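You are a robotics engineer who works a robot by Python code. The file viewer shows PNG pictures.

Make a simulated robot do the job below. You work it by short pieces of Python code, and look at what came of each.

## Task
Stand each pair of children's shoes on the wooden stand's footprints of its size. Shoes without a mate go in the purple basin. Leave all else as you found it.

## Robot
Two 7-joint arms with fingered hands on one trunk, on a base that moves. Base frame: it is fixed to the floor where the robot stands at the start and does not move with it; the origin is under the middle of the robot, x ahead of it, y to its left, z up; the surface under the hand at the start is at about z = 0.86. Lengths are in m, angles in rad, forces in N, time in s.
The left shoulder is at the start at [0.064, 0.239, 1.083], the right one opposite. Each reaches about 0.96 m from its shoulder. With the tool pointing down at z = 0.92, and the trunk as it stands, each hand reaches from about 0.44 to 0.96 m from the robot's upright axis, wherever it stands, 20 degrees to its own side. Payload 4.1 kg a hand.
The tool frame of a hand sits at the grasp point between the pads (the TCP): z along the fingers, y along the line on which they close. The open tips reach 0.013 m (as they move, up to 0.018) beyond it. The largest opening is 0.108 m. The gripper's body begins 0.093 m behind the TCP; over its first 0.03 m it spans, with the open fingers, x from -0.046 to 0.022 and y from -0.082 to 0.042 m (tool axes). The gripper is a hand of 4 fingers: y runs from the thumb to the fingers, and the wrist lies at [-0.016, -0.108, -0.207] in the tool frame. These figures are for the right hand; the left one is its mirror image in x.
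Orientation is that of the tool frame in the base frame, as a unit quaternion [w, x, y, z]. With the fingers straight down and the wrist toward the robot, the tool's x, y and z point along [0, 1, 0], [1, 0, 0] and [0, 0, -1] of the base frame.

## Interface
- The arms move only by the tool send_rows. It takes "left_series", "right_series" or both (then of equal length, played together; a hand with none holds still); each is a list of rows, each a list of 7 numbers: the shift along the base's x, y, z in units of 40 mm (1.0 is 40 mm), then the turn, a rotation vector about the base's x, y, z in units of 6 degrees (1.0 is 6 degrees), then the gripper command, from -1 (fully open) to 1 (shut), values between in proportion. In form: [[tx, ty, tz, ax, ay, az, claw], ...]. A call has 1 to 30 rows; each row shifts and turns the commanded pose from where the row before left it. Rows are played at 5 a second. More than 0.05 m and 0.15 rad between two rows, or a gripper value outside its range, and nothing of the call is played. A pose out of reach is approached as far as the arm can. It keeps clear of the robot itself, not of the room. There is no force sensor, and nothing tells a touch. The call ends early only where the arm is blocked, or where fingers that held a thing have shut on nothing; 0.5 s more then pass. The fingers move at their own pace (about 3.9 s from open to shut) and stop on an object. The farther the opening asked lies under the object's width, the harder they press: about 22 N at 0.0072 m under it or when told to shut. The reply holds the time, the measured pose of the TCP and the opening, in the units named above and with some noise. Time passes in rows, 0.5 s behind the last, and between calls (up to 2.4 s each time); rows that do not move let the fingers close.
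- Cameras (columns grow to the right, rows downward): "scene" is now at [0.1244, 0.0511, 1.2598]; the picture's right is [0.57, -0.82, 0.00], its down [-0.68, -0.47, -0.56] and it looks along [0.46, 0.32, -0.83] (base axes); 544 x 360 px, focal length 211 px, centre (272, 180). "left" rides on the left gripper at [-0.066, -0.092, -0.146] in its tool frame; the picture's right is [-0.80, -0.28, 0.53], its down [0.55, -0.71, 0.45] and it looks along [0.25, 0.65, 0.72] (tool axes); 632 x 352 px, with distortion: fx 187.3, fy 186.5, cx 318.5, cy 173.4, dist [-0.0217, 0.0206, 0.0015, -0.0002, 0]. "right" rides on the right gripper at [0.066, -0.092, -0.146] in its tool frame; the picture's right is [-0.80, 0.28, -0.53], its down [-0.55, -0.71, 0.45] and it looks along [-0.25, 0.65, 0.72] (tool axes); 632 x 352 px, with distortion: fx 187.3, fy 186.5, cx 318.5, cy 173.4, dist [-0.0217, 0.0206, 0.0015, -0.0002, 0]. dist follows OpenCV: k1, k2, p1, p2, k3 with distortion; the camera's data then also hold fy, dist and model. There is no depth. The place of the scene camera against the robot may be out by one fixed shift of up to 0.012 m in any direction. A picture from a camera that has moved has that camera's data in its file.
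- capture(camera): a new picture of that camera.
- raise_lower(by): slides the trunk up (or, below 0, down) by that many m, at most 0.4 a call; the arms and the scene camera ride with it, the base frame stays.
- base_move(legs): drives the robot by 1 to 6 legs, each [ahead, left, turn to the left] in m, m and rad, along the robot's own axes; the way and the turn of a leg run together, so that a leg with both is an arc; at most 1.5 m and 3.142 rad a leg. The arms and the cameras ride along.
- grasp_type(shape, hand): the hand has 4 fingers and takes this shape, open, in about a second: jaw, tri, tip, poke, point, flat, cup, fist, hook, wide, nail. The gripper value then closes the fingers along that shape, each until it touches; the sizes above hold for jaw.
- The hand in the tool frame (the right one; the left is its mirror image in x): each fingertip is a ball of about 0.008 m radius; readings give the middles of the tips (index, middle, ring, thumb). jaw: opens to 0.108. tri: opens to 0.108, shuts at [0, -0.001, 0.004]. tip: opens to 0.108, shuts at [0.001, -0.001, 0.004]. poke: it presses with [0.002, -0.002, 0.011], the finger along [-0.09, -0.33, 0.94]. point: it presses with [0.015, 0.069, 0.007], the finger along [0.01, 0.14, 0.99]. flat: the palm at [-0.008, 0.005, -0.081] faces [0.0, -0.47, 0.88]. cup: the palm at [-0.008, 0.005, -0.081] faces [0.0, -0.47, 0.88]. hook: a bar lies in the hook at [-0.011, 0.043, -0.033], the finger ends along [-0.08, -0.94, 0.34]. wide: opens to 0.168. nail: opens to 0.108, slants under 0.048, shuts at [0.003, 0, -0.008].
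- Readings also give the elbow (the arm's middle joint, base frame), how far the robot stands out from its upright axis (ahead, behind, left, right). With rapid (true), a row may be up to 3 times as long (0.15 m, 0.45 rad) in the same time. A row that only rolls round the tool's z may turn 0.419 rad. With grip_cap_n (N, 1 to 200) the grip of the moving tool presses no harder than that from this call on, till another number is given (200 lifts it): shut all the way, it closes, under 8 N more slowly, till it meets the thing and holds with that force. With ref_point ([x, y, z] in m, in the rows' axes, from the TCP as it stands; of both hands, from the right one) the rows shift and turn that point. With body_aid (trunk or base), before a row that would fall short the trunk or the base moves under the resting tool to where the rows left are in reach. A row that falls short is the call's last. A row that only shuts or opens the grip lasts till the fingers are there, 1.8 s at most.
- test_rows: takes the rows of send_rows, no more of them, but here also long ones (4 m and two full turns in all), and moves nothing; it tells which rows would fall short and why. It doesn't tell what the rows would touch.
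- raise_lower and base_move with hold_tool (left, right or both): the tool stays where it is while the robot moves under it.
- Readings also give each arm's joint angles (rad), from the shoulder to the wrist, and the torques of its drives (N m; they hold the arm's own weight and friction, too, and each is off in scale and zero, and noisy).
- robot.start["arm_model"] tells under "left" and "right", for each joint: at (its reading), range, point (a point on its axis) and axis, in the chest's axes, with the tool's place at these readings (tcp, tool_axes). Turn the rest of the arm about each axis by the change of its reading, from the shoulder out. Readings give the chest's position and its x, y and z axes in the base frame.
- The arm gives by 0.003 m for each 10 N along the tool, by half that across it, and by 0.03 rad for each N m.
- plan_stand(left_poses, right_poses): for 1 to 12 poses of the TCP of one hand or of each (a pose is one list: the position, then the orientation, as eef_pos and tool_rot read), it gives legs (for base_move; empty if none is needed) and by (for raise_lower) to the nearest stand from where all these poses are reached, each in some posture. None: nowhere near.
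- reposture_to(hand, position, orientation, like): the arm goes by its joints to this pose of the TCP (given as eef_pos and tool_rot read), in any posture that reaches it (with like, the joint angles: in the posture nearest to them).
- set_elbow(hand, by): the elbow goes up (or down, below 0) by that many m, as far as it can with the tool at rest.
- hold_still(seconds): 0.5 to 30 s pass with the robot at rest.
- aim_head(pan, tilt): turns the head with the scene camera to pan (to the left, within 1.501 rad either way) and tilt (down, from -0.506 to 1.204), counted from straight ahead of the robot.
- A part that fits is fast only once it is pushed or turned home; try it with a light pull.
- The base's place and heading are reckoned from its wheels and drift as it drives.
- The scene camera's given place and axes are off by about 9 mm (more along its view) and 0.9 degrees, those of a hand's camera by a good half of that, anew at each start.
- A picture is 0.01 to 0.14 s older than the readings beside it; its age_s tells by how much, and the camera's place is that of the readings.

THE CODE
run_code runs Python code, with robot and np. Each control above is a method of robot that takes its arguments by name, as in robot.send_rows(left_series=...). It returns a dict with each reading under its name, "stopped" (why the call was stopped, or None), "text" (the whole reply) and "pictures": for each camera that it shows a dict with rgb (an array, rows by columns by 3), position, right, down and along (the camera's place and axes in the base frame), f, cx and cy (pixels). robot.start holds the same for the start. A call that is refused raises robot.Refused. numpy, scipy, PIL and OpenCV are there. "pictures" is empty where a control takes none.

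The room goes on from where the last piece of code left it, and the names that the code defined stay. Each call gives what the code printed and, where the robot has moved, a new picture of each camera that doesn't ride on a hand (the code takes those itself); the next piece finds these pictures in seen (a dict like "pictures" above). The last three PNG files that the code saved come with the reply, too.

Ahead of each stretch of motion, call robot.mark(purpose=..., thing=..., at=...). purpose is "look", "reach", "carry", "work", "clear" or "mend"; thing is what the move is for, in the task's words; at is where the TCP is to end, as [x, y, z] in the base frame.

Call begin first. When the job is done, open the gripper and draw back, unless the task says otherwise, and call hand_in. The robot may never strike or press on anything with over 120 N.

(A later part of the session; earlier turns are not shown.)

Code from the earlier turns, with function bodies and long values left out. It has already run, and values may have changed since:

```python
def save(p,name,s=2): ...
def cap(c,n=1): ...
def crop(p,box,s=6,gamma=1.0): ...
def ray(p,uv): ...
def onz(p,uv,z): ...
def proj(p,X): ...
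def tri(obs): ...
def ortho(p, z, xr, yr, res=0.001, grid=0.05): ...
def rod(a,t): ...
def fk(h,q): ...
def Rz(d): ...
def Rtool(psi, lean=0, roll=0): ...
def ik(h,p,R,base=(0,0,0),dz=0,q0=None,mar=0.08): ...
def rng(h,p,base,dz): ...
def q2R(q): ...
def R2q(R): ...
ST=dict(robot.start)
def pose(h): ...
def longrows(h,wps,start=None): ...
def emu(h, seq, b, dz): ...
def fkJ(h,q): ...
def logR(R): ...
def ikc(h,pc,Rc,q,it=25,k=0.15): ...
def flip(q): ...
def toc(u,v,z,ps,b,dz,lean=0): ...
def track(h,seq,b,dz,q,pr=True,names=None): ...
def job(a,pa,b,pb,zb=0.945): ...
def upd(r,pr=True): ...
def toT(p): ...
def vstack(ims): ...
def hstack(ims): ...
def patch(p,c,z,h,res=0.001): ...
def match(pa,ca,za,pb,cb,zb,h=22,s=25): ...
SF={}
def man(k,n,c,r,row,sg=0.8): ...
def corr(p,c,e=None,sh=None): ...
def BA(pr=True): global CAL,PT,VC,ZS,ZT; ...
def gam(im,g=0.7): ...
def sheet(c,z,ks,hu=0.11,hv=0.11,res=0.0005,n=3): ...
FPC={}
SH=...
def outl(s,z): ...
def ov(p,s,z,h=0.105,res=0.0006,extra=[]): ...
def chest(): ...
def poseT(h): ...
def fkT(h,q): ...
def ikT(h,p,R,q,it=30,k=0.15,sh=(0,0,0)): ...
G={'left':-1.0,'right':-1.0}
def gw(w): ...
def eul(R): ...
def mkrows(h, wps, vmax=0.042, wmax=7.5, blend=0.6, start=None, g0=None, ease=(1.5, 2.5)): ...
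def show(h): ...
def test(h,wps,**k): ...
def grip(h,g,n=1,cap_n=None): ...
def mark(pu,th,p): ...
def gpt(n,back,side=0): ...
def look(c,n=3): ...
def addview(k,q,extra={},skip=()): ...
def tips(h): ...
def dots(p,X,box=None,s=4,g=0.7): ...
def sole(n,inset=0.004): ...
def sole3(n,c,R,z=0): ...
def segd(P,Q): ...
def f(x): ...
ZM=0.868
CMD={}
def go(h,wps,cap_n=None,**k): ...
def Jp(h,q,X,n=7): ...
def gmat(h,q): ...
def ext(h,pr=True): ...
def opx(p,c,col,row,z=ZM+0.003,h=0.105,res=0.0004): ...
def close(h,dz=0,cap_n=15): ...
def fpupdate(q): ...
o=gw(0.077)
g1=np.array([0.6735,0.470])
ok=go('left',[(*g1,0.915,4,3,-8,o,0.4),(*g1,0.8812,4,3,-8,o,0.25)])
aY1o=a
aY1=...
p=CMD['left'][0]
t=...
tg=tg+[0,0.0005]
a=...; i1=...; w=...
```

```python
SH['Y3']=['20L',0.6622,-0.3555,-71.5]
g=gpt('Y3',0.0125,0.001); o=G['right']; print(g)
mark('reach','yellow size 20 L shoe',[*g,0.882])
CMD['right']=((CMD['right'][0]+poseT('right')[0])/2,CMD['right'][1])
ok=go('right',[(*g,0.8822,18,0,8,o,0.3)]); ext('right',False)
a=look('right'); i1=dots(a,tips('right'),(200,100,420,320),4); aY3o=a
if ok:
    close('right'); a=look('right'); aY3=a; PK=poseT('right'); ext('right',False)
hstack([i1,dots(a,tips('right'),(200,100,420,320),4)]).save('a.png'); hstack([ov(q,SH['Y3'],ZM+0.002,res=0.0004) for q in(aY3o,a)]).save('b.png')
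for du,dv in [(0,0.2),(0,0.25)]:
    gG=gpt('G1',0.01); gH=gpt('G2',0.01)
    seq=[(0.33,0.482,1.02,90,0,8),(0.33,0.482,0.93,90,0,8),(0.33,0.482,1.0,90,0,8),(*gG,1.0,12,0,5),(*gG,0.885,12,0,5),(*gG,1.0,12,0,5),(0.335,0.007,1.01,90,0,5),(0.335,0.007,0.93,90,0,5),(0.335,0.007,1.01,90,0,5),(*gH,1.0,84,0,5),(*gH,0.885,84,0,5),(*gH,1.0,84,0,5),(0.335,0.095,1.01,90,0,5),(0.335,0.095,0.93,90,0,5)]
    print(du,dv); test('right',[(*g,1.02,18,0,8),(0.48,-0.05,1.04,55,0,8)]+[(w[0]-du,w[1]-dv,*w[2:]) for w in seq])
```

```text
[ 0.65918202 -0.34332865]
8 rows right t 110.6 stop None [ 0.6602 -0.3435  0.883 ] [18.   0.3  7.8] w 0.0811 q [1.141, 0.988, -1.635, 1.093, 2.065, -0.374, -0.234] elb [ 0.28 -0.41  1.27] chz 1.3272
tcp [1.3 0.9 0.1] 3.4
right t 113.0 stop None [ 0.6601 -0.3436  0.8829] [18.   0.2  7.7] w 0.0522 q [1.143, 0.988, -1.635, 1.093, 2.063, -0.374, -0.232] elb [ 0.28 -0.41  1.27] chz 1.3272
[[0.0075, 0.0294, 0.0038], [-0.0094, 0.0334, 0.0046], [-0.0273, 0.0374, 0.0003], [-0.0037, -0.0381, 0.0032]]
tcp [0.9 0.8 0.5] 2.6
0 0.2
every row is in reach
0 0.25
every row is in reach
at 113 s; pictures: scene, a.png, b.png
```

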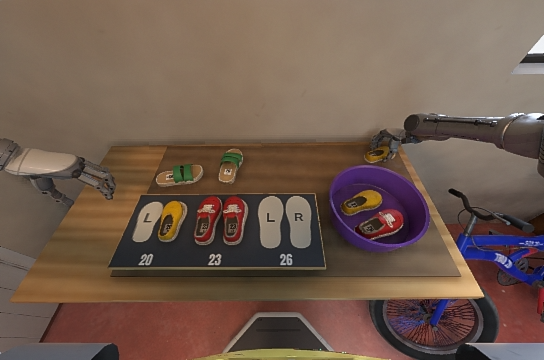

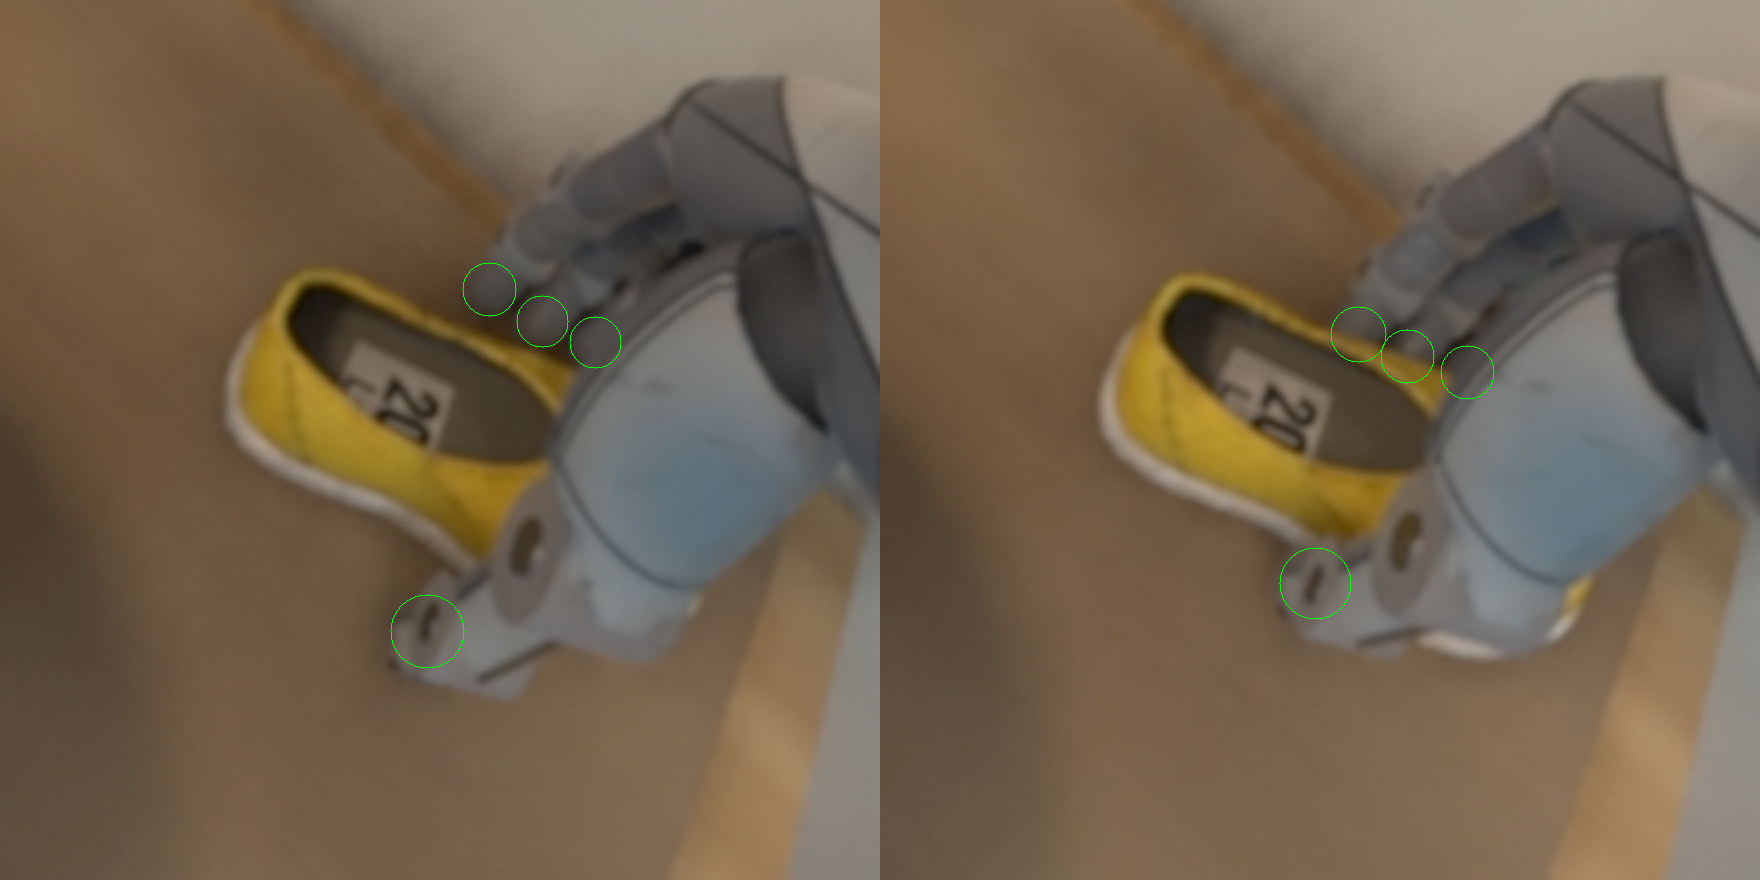

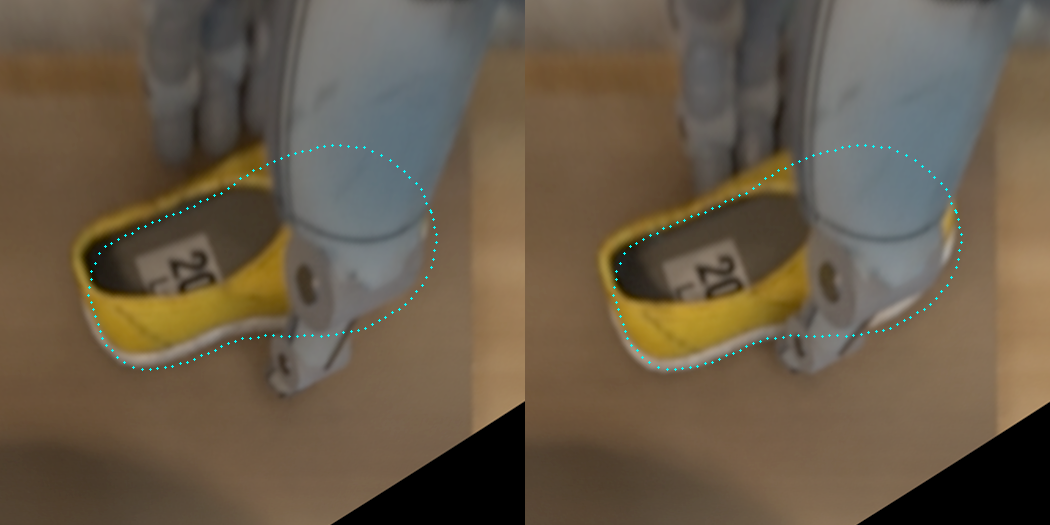

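```python
tg=FPC['20L']+[-0.008,0.003]; p=CMD['right'][0]
w=[(p[0]-0.005,p[1],0.92,18,0,8,1,0.35),(p[0]-0.02,p[1],1.01,18,0,8,1,0.7),(0.52,-0.08,1.035,52,0,8,1),(0.35,0.26,1.03,89,0,8,1)]
if test('right',w):
    mark('carry','yellow size 20 L shoe, to its footprint',[*tg,0.93])
    if go('right',w) and ST['right_grip_width']>0.04:
        r=upd(robot.base_move(legs=[[0,0.21,0]])); CMD.clear(); show('right')
    a=look('right'); s=look('scene',4); hstack([crop(aY3,(200,100,420,320),3,0.7),dots(a,tips('right'),(200,100,420,320),3)]).save('a.png')
    def drift(q):
        A=[];B=[];N=[]
        for n in SF:
            uv,sc=match(VC['S1'],PT[n],ZS,q,PT[n],ZS,s=15)
            if sc>0.9: A.append(PT[n][:2]); B.append(onz(q,uv,ZS)[:2]); N.append(n)
        print([(n,(1000*(b-a_)).round(1).tolist()) for n,a_,b in zip(N,A,B)])
    drift(a); drift(s); drift(look('left'))
    t=['20L',*FPC['20L'],0]
    hstack([ov(q,t,ZS,0.15,res=0.0005) for q in (a,s)]).save('c.png')
```

```text
every row is in reach
24 rows right t 118.9 stop None [0.3517 0.2596 1.0324] [89.2  0.4  7.6] w 0.0509 q [1.761, 0.4, -1.862, 1.937, 1.342, -0.305, 0.524] elb [ 0.37 -0.15  1.41] chz 1.3247
{'stopped': None, 'time_s': 121.4, 'left_eef_pos': [0.0403, 0.819, 1.0781], 'left_tool_rot': [0.015, 0.939, 0.341, -0.041], 'left_grip_width': 0.0732, 'left_joint angles': [0.998, 1.887, -1.288, 2.019, 2.428, -0.918, -1.201], 'right_eef_pos': [0.165, 0.5654, 1.0323], 'right_tool_rot': [-0.067, -0.167, 0.984, -0.009], 'right_grip_width': 0.0509, 'right_joint angles': [1.759, 0.401, -1.862, 1.939, 1.337, -0.307, 0.529], 'robot x, y, heading': [-0.1908, 0.234, 0.36], 'chest position': [-0.1897, 0.2366, 1.3255]}
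right t 121.4 stop None [0.3484 0.4749 1.0323] [89.2  0.3  7.7] w 0.0509 q [1.759, 0.401, -1.862, 1.939, 1.337, -0.307, 0.529] elb [0.37 0.07 1.41] chz 1.3255
[('t1', [-0.5, 0.1]), ('h0', [-0.5, -0.1]), ('n0', [-0.7, -0.6])]
[('l4', [1.0, -0.4]), ('l5', [0.5, -0.5]), ('t1', [3.7, 4.1]), ('t4', [0.3, -0.1]), ('t5', [0.2, -0.2]), ('h0', [1.5, -0.2]), ('h4', [0.8, -0.5]), ('h5', [0.7, -0.3]), ('n0', [0.7, -0.5]), ('n1', [0.8, -0.6]), ('n2', [0.7, -0.4])]
[('l0', [2.2, -4.0]), ('t0', [1.8, -5.0]), ('t4', [2.0, -7.9]), ('t5', [0.2, -8.7]), ('h0', [1.4, -3.0]), ('h5', [0.9, -5.7]), ('n0', [0.6, -3.7]), ('n1', [0.5, -4.5])]
at 121 s; pictures: scene, a.png, c.png
```

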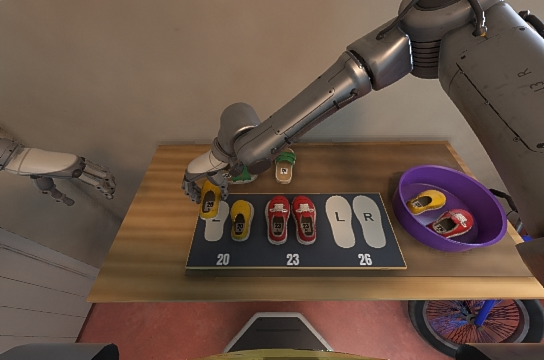

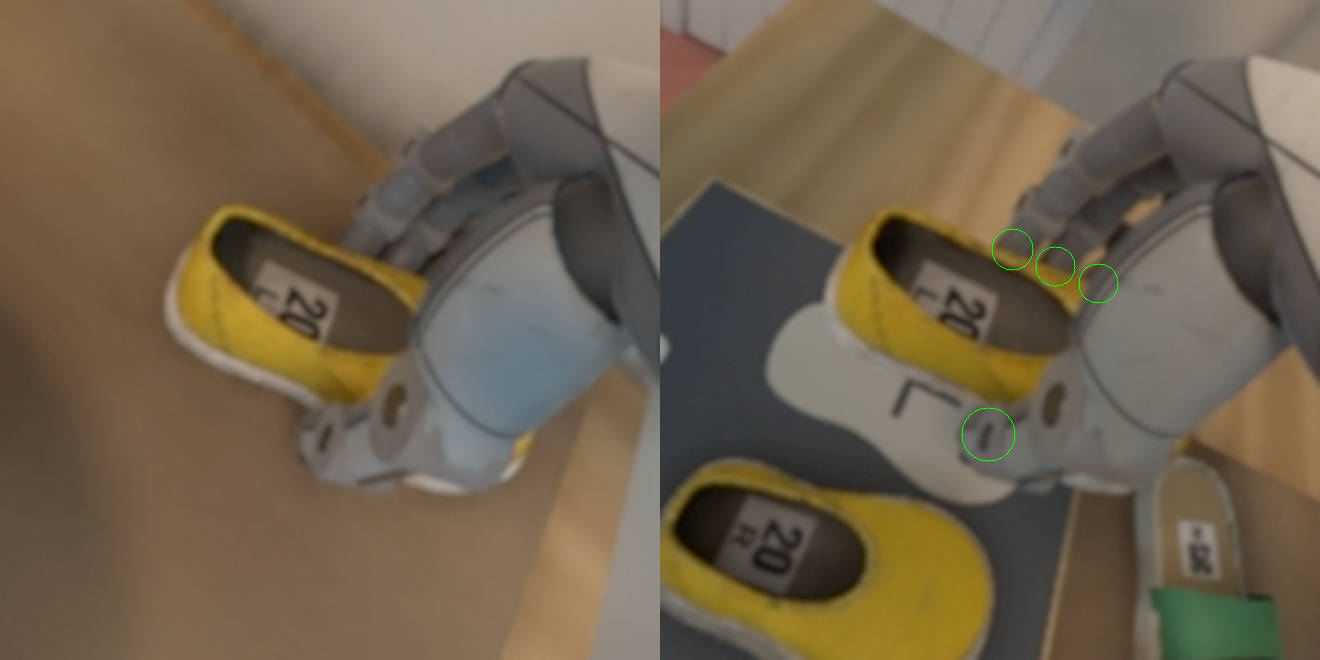

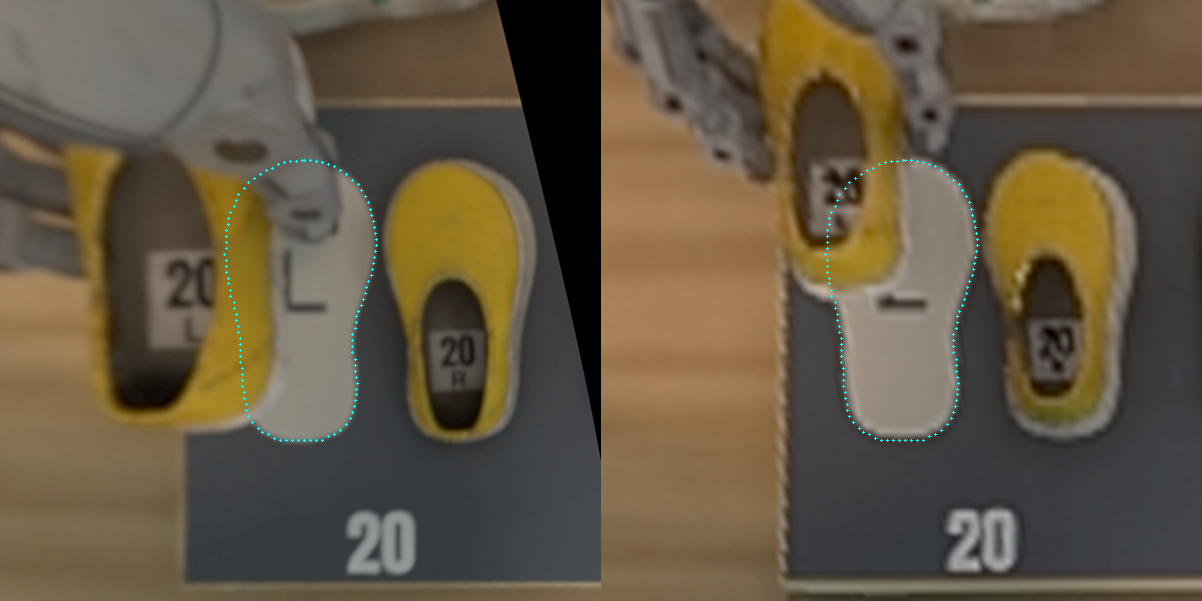

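```python
aG1=a; sG=s
tg=FPC['20L']+[-0.008,0.0042]
w=[(*tg,0.975,89,0,7.7,1,0.5),(*tg,0.9298,89,0,7.7,1,0.25)]
if test('right',w):
    ok=go('right',w); ext('right',False); print(ST['right_fingertips'])
    a=look('right'); s=look('scene'); dots(a,tips('right'),(180,100,420,350),4).save('a.png')
    hstack([ov(q,t,ZS+0.002,0.13,res=0.0004,extra=[['20R',*FPC['20R'],0]]) for q in (a,s)]).save('c.png')
```

```text
every row is in reach
10 rows right t 123.5 stop None [0.3361 0.4871 0.9297] [89.2  0.3  7.7] w 0.0509 q [1.503, 0.295, -1.873, 1.803, 1.061, -0.36, 0.593] elb [0.37 0.08 1.3 ] chz 1.3255
tcp [-0.3  2.1 -1.2] 2.9
[[0.0096, 0.0279, 0.0039], [-0.0094, 0.0334, 0.0046], [-0.0271, 0.0351, 0.0005], [-0.0042, -0.0373, 0.0027]]
at 124 s; pictures: scene, a.png, c.png
```

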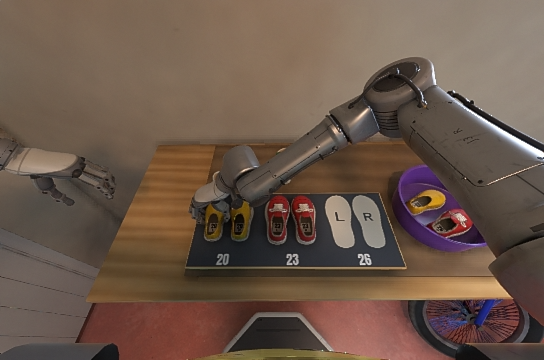

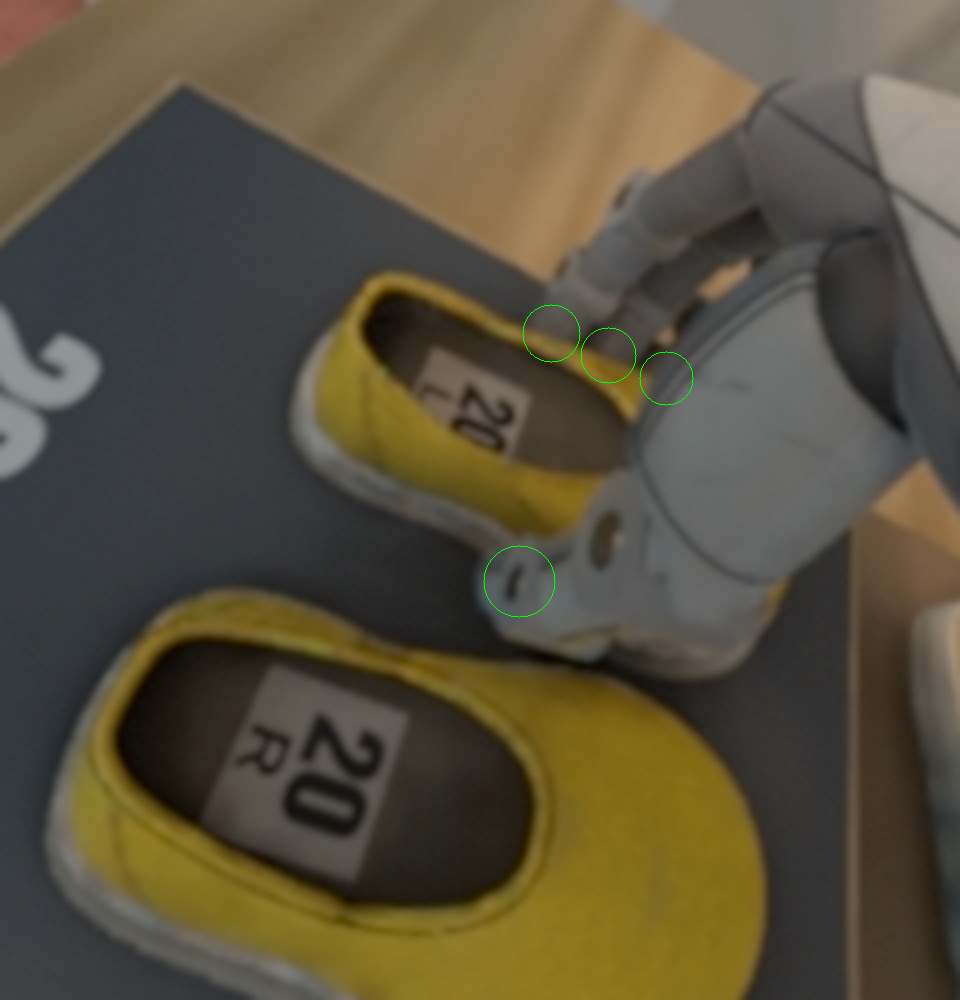

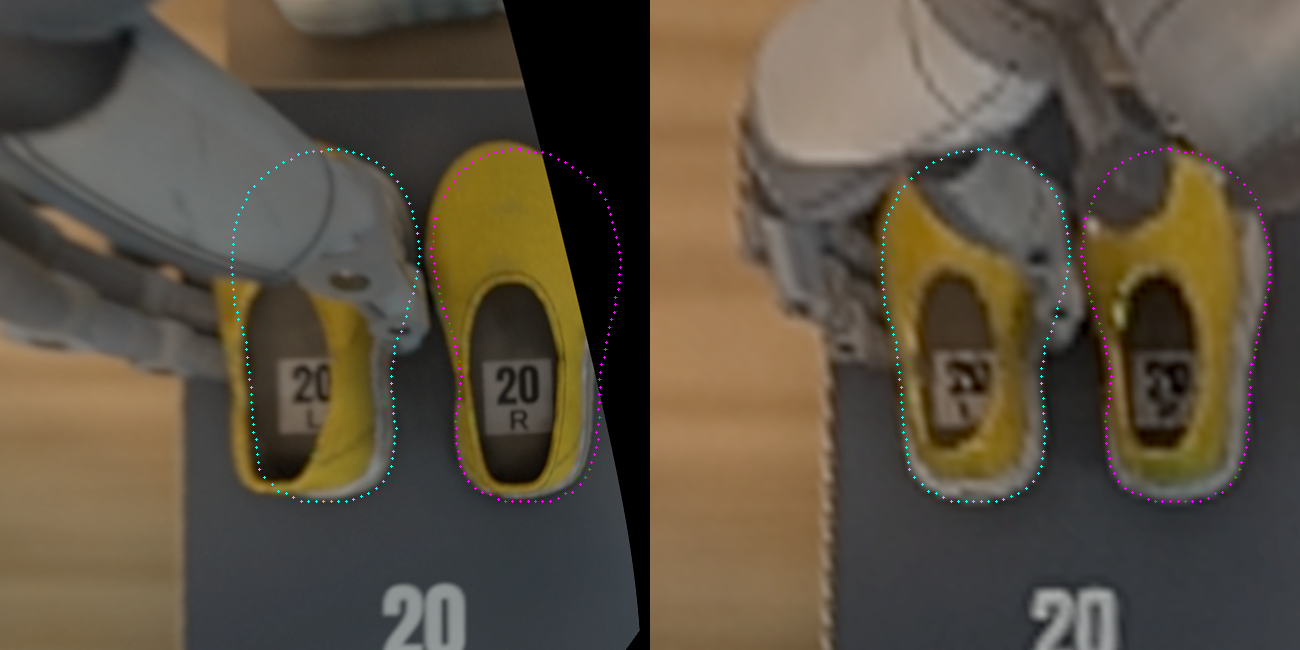

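```python
g=gpt('G1',0.032,-0.002); o=gw(0.092); p=CMD['right'][0]; o0=gw(0.066)
w=[(p[0]-0.002,p[1],0.995,89,0,7.7,o0,0.5),(0.43,0.484,1.02,50,0,6,o0),(*g,1.0,12,0,4,o),(*g,0.955,12,0,4,o,0.6)]
if test('right',w+[(*g,0.885,12,0,4,o)]):
    mark('clear','yellow size 20 L shoe on its footprint',[p[0],p[1],1.0])
    grip('right',o0)
    mark('reach','green size 26 R sandal',[*g,0.885])
    go('right',w)
    a=look('right'); s=look('scene'); dots(a,tips('right'),None,2).save('a.png')
    vstack([hstack([ov(q,SH['G1'],ZM+0.022,res=0.0004) for q in (a,VC['L0'],aG1)]),hstack([ov(q,SH['G2'],ZM+0.022,res=0.0004) for q in (VC['R2'],VC['L0'],VC['R4'])])]).save('b.png')
```

```text
every row is in reach
right t 124.9 stop None [0.3356 0.4873 0.9293] [89.2  0.3  7.7] w 0.0668 q [1.499, 0.295, -1.873, 1.803, 1.058, -0.361, 0.597] elb [0.37 0.08 1.3 ] chz 1.3255
[[0.009, 0.0399, 0.0041], [-0.0104, 0.0406, 0.0042], [-0.0267, 0.0409, -0.001], [-0.0033, -0.0417, 0.0026]]
18 rows right t 129.6 stop None [0.5418 0.4816 0.9553] [12.1  0.1  4. ] w 0.0935 q [1.365, 0.18, -1.623, 1.436, 0.667, -1.114, 1.677] elb [0.36 0.11 1.24] chz 1.3252
at 130 s; pictures: scene, a.png, b.png
```

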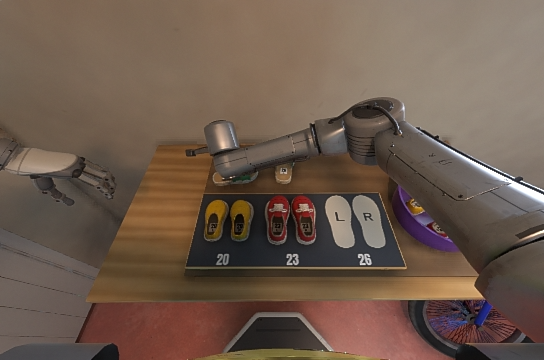

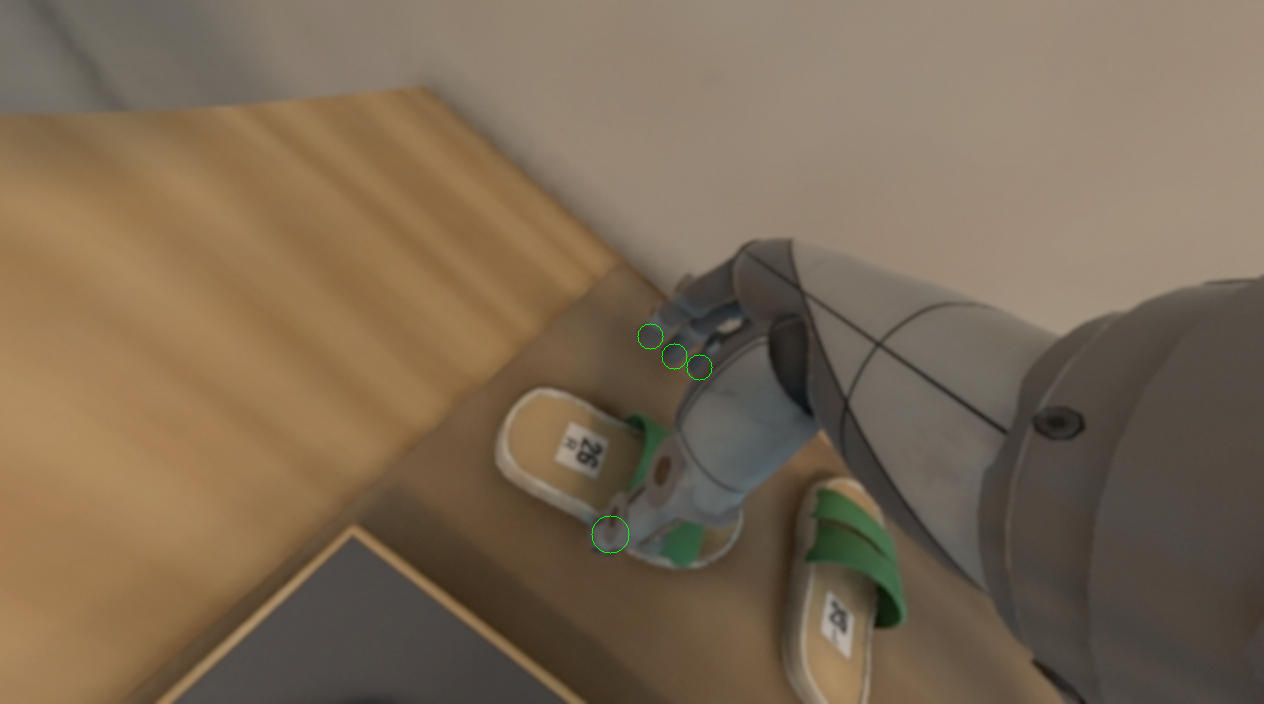

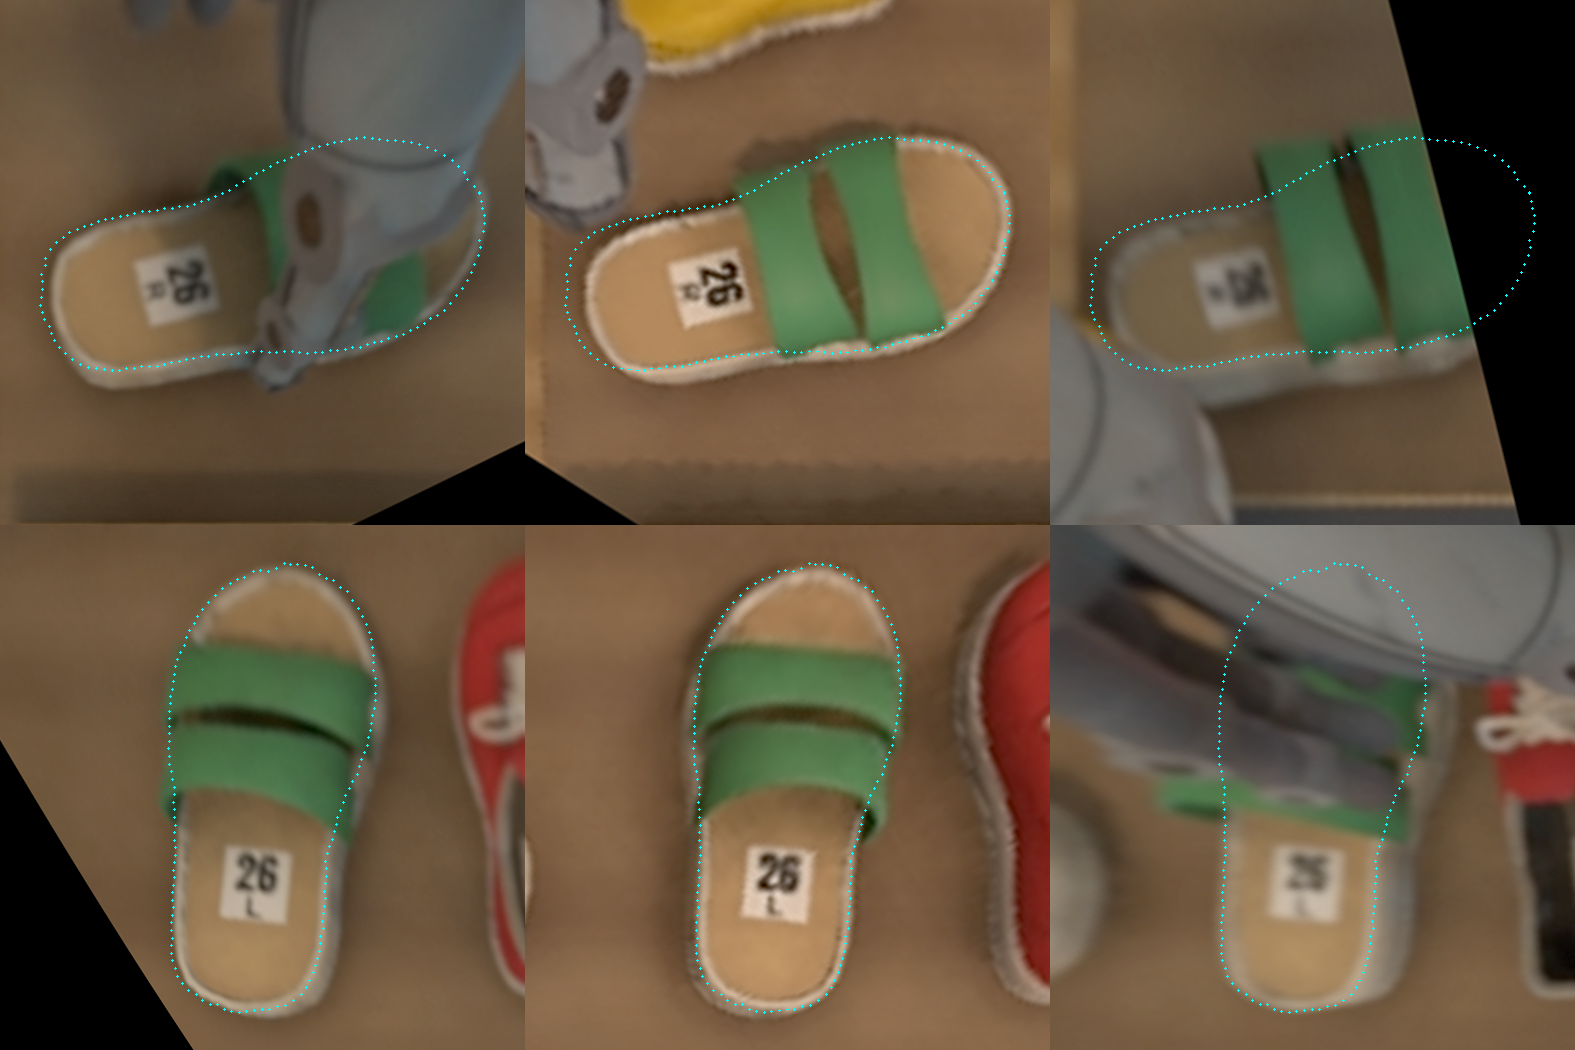

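```python
SH['G1']=['26R',0.5485,0.4498,-77]
g=gpt('G1',0.032,0.0); o=gw(0.097)
ok=go('right',[(*g,0.93,13,0,4,o,0.4),(*g,0.8845,13,0,4,o,0.3)]); ext('right',False)
a=look('right'); i1=dots(a,tips('right'),(200,100,440,340),3); aG1o=a
if ok:
    close('right',cap_n=20); a=look('right'); aG1c=a; PK=poseT('right'); ext('right',False)
hstack([i1,dots(a,tips('right'),(200,100,440,340),3)]).save('a.png'); hstack([ov(q,SH['G1'],ZM+0.022,res=0.0004) for q in(aG1o,a)]).save('b.png')
```

```text
8 rows right t 131.6 stop None [0.5401 0.4812 0.8836] [12.9 -0.1  3.7] w 0.0977 q [1.264, 0.112, -1.688, 1.285, 0.581, -1.005, 1.676] elb [0.34 0.12 1.2 ] chz 1.3258
tcp [-2.1 -0.5  2. ] 1.8
right t 134.3 stop None [0.5405 0.4809 0.8835] [12.9 -0.1  3.7] w 0.0583 q [1.262, 0.112, -1.688, 1.285, 0.583, -1.005, 1.676] elb [0.34 0.12 1.2 ] chz 1.3258
[[0.0091, 0.0341, 0.004], [-0.0088, 0.0386, 0.0037], [-0.0273, 0.041, -0.0002], [-0.004, -0.0415, 0.0029]]
tcp [-1.2  0.2  0.5] 1.3
at 134 s; pictures: scene, a.png, b.png
```

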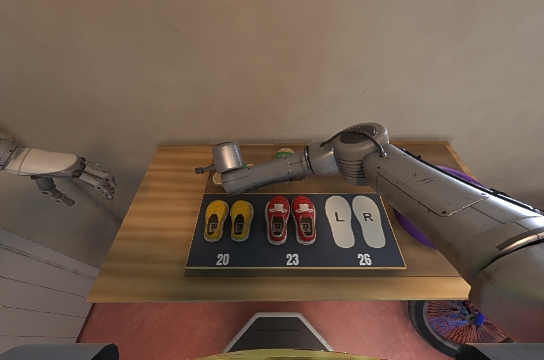

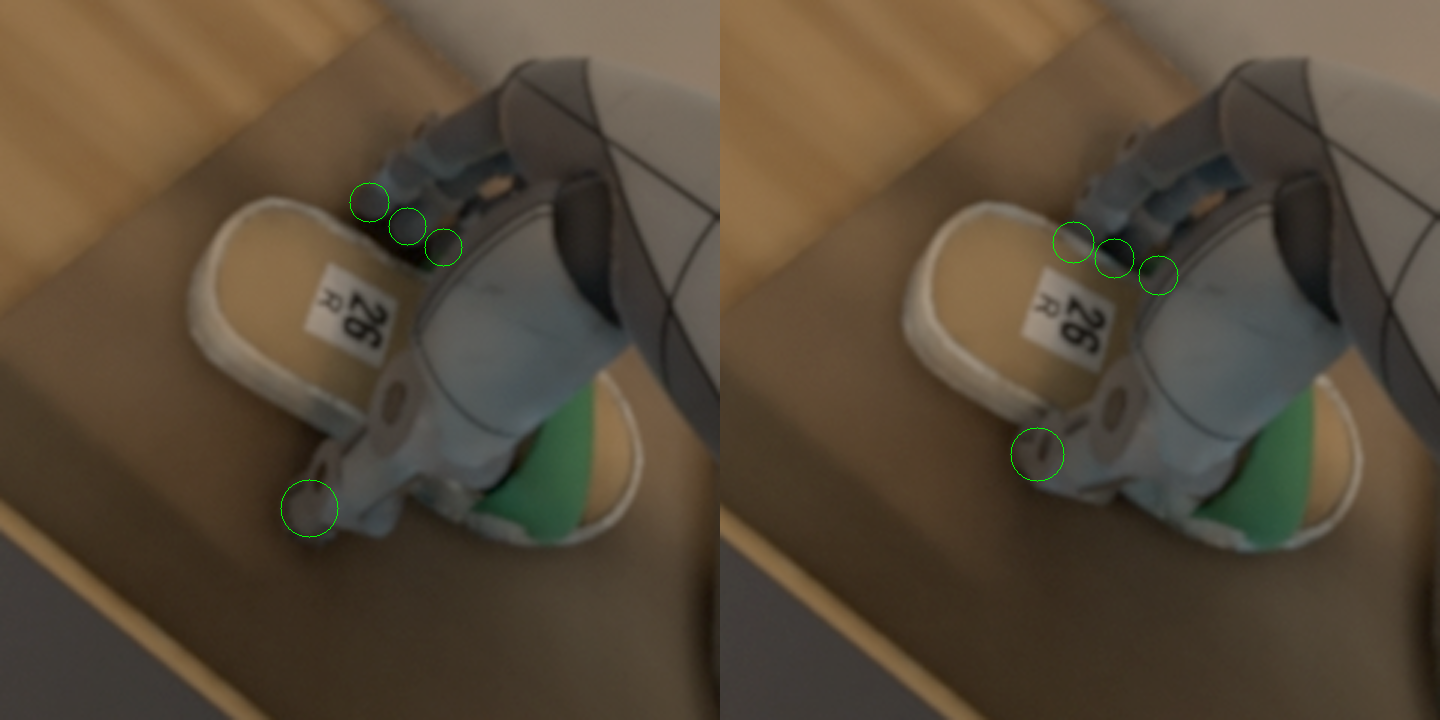

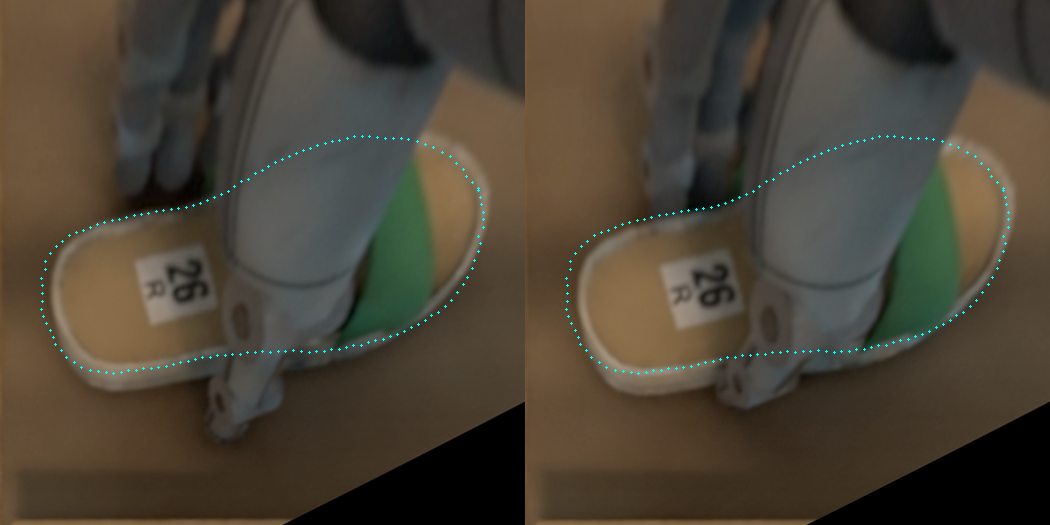

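```python
tg=FPC['26R']+[-0.0325,0.000]; p=CMD['right'][0]
w=[(p[0],p[1],0.97,13,0,4,1,0.6),(0.50,0.36,1.025,30,0,4,1),(0.40,0.10,1.025,72,0,4,1),(*tg,0.995,90,0,4,1),(*tg,0.96,90,0,4,1,0.5)]
if test('right',w+[(*tg,0.93,90,0,4,1)]):
    mark('carry','green size 26 R sandal, to its footprint',[*tg,0.93])
    go('right',w); print(ST['right_fingertips'])
    a=look('right'); s=look('scene'); hstack([crop(aG1c,(200,100,440,340),3,0.7),dots(a,tips('right'),(200,100,440,340),3)]).save('a.png')
    t=['26R',*FPC['26R'],0]; zz=poseT('right')[0][2]-0.8835+0.890
    hstack([ov(q,t,zz,res=0.0004) for q in (a,s)]+[ov(a,t,ZS,res=0.0004,extra=[['26L',*FPC['26L'],0]])]).save('c.png')
```

```text
every row is in reach
21 rows right t 139.8 stop None [0.311  0.0057 0.9589] [89.9 -0.   3.8] w 0.0585 q [1.447, 1.449, -2.009, 2.269, 2.037, -0.436, -1.004] elb [ 0.17 -0.28  1.41] chz 1.3263
[[0.0091, 0.0341, 0.004], [-0.0095, 0.0383, 0.004], [-0.0273, 0.041, -0.0002], [-0.004, -0.0415, 0.0029]]
at 140 s; pictures: scene, a.png, c.png
```

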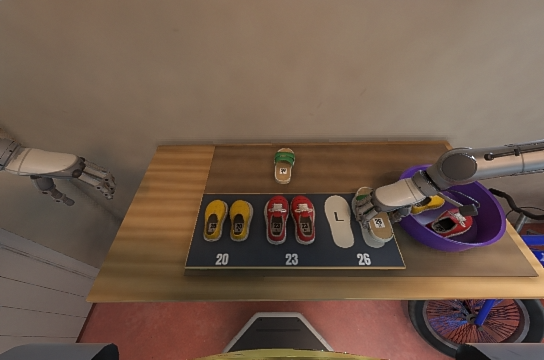

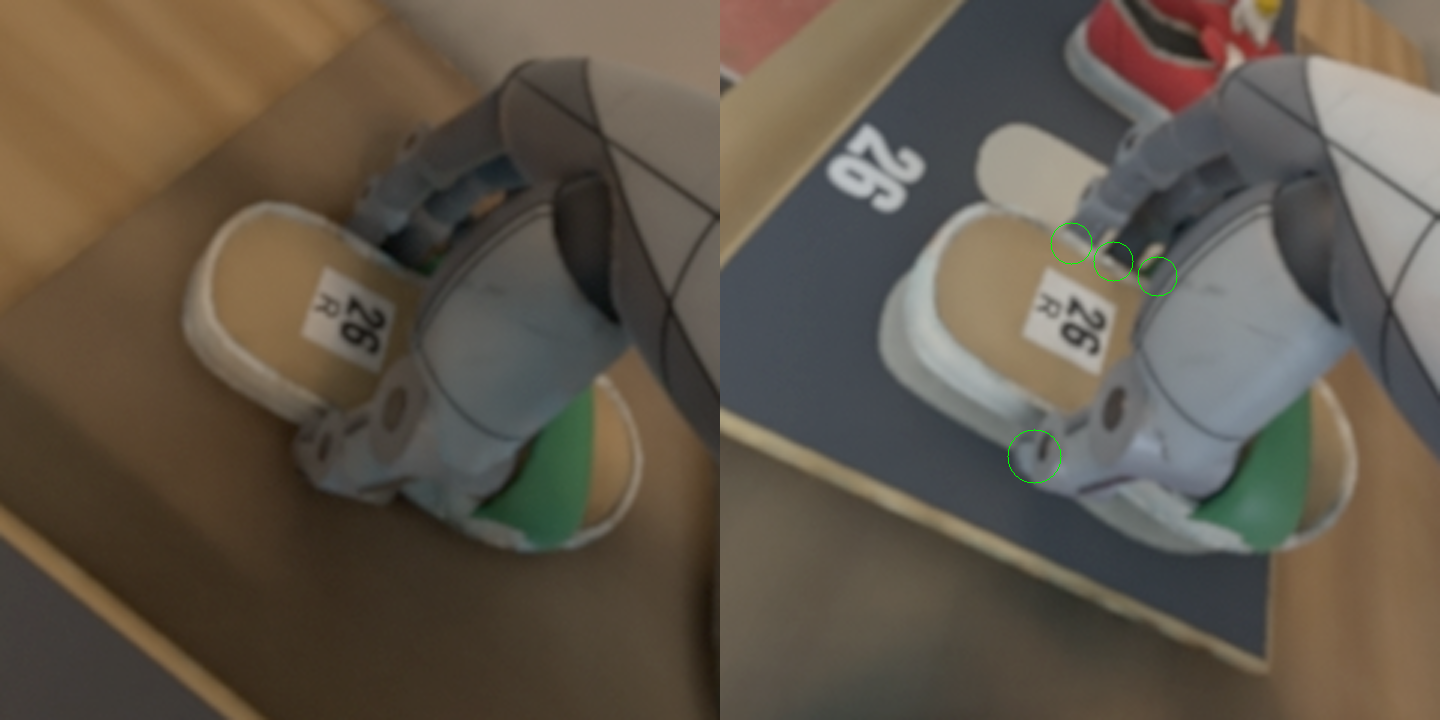

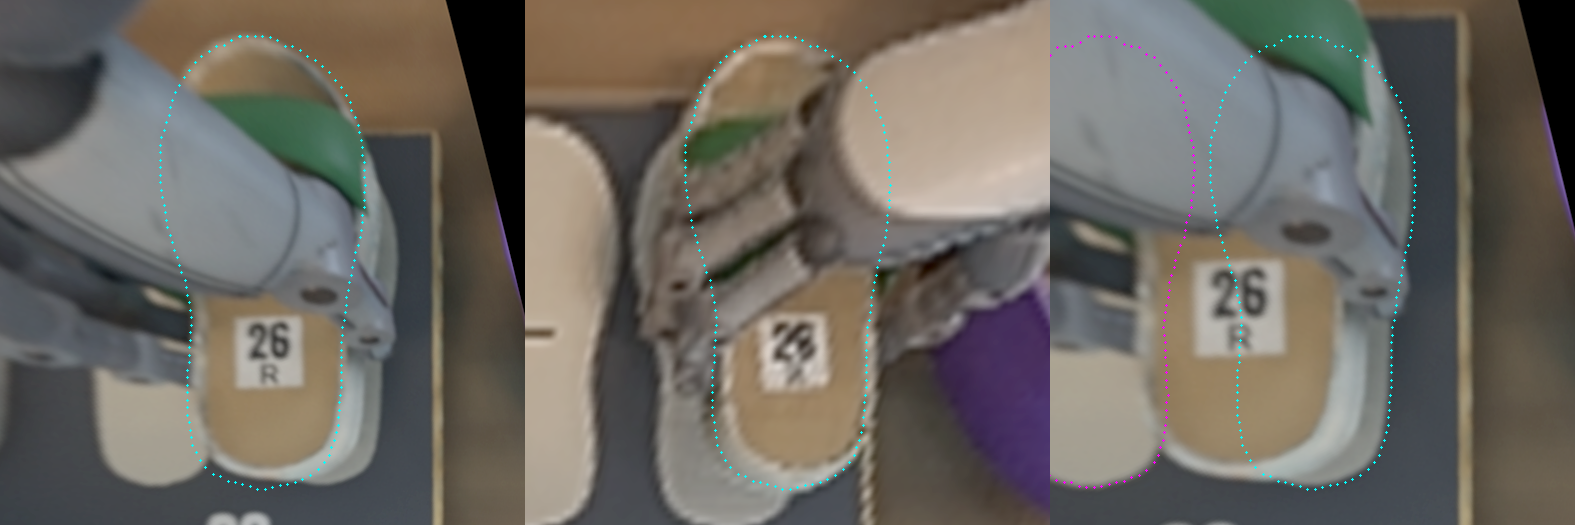

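```python
if go('right',[(*tg,0.9303,89.5,0,3.3,1,0.25)]):
    ext('right',False)
    SH['G2']=['26L',0.602,0.2595,-6.5]
    g=gpt('G2',0.037,0.0); o=gw(0.094); p=CMD['right'][0]
    w=[(p[0]-0.008,p[1],1.01,89.5,0,3.3,o,0.55),(0.44,0.11,1.03,87,0,4,o),(*g,1.0,83.5,0,4,o),(*g,0.955,83.5,0,4,o,0.6)]
    if test('right',w+[(*g,0.884,83.5,0,4,o)]):
        mark('clear','green size 26 R sandal on its footprint',[p[0],p[1],1.01])
        grip('right',o)
        mark('reach','green size 26 L sandal',[*g,0.884])
        go('right',w)
        a=look('right'); s=look('scene'); dots(a,tips('right'),None,2).save('a.png')
        hstack([ov(a,SH['G2'],ZM+0.022,res=0.0004),ov(s,SH['G2'],ZM+0.022,res=0.0004),ov(s,t,ZS+0.002,res=0.0004)]).save('b.png')
```

```text
5 rows right t 141.3 stop None [0.3124 0.0085 0.9305] [89.5 -0.1  3.5] w 0.0583 q [1.388, 1.401, -2.021, 2.236, 1.988, -0.375, -1.002] elb [ 0.19 -0.28  1.39] chz 1.3263
tcp [-0.1  1.  -2.2] 2.7
every row is in reach
right t 142.9 stop None [0.3125 0.0084 0.931 ] [89.6  0.   3.4] w 0.0948 q [1.389, 1.403, -2.023, 2.238, 1.986, -0.374, -1.0] elb [ 0.18 -0.28  1.39] chz 1.3263
[[0.0096, 0.0548, 0.0039], [-0.0093, 0.0554, 0.0051], [-0.027, 0.057, 0.0012], [-0.0058, -0.0552, 0.003]]
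17 rows right t 147.3 stop None [0.5657 0.265  0.9559] [83.7 -0.1  3.6] w 0.0948 q [1.478, 0.637, -1.721, 1.415, 2.194, -0.593, -0.754] elb [ 0.36 -0.05  1.34] chz 1.3254
at 147 s; pictures: scene, a.png, b.png
```

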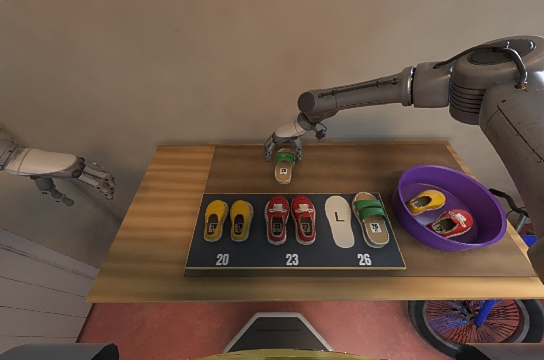

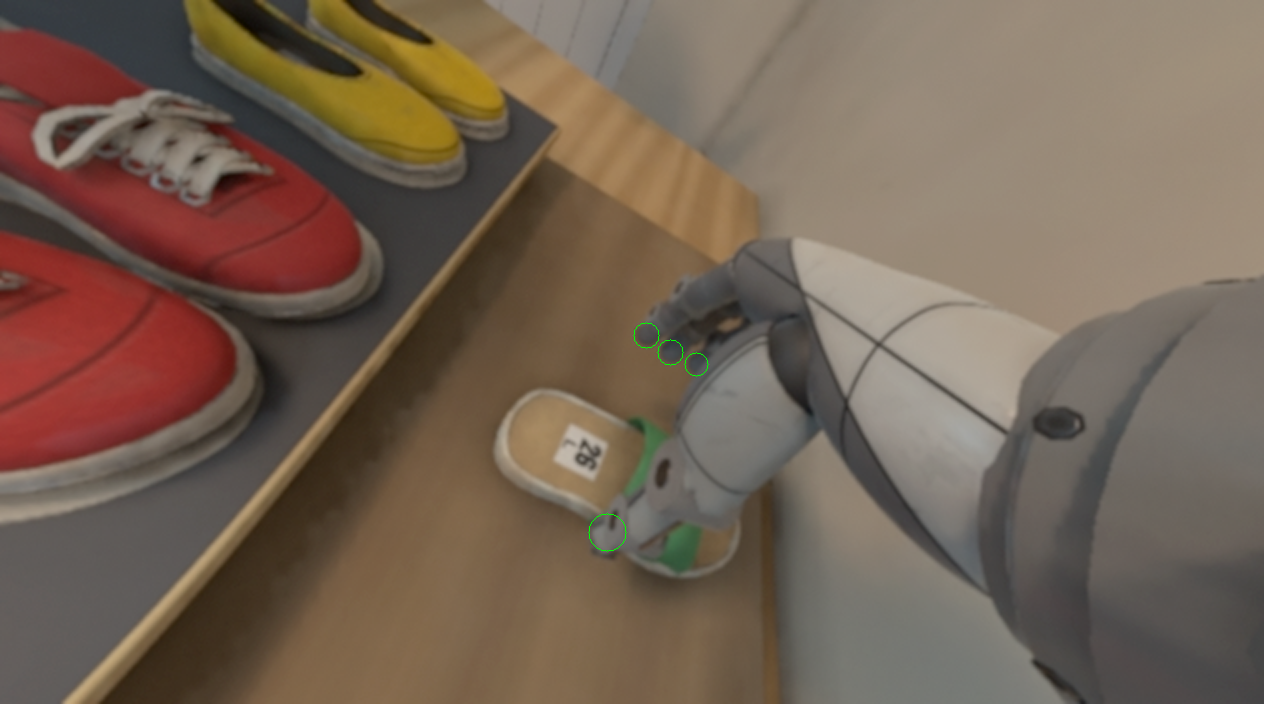

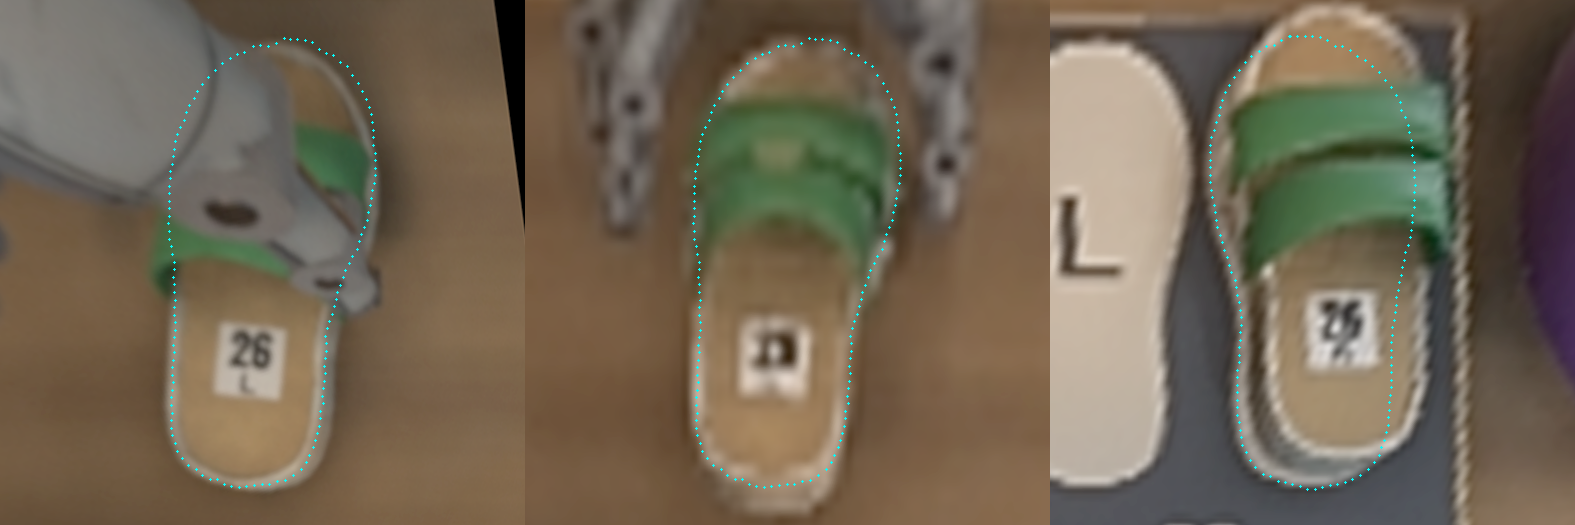

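```python
SH['G2']=['26L',0.602,0.2612,-6]
g=gpt('G2',0.038,0.0)
ok=go('right',[(*g,0.93,84,0,4,o,0.4),(*g,0.8842,84,0,4,o,0.3)]); ext('right',False)
a=look('right'); i1=dots(a,tips('right'),(200,100,440,340),3); aG2o=a
if ok:
    close('right',cap_n=20); a=look('right'); aG2c=a; PK=poseT('right'); ext('right',False)
hstack([i1,dots(a,tips('right'),(200,100,440,340),3)]).save('a.png'); hstack([ov(q,SH['G2'],ZM+0.022,res=0.0004) for q in(aG2o,a)]).save('b.png')
```

```text
8 rows right t 149.2 stop None [0.5644 0.2649 0.884 ] [84.1 -0.2  3.7] w 0.0948 q [1.353, 0.553, -1.696, 1.283, 2.173, -0.592, -0.853] elb [ 0.36 -0.03  1.28] chz 1.3247
tcp [ 0.1  1.6 -1.9] 2.5
right t 151.9 stop None [0.5645 0.2646 0.884 ] [84.1 -0.2  3.8] w 0.058 q [1.354, 0.555, -1.698, 1.285, 2.171, -0.59, -0.852] elb [ 0.36 -0.03  1.28] chz 1.3247
[[0.009, 0.0358, 0.0049], [-0.0096, 0.039, 0.0043], [-0.0267, 0.0411, 0.0004], [-0.0037, -0.0377, 0.0034]]
tcp [ 0.2  1.1 -1.4] 2.6
at 152 s; pictures: scene, a.png, b.png
```

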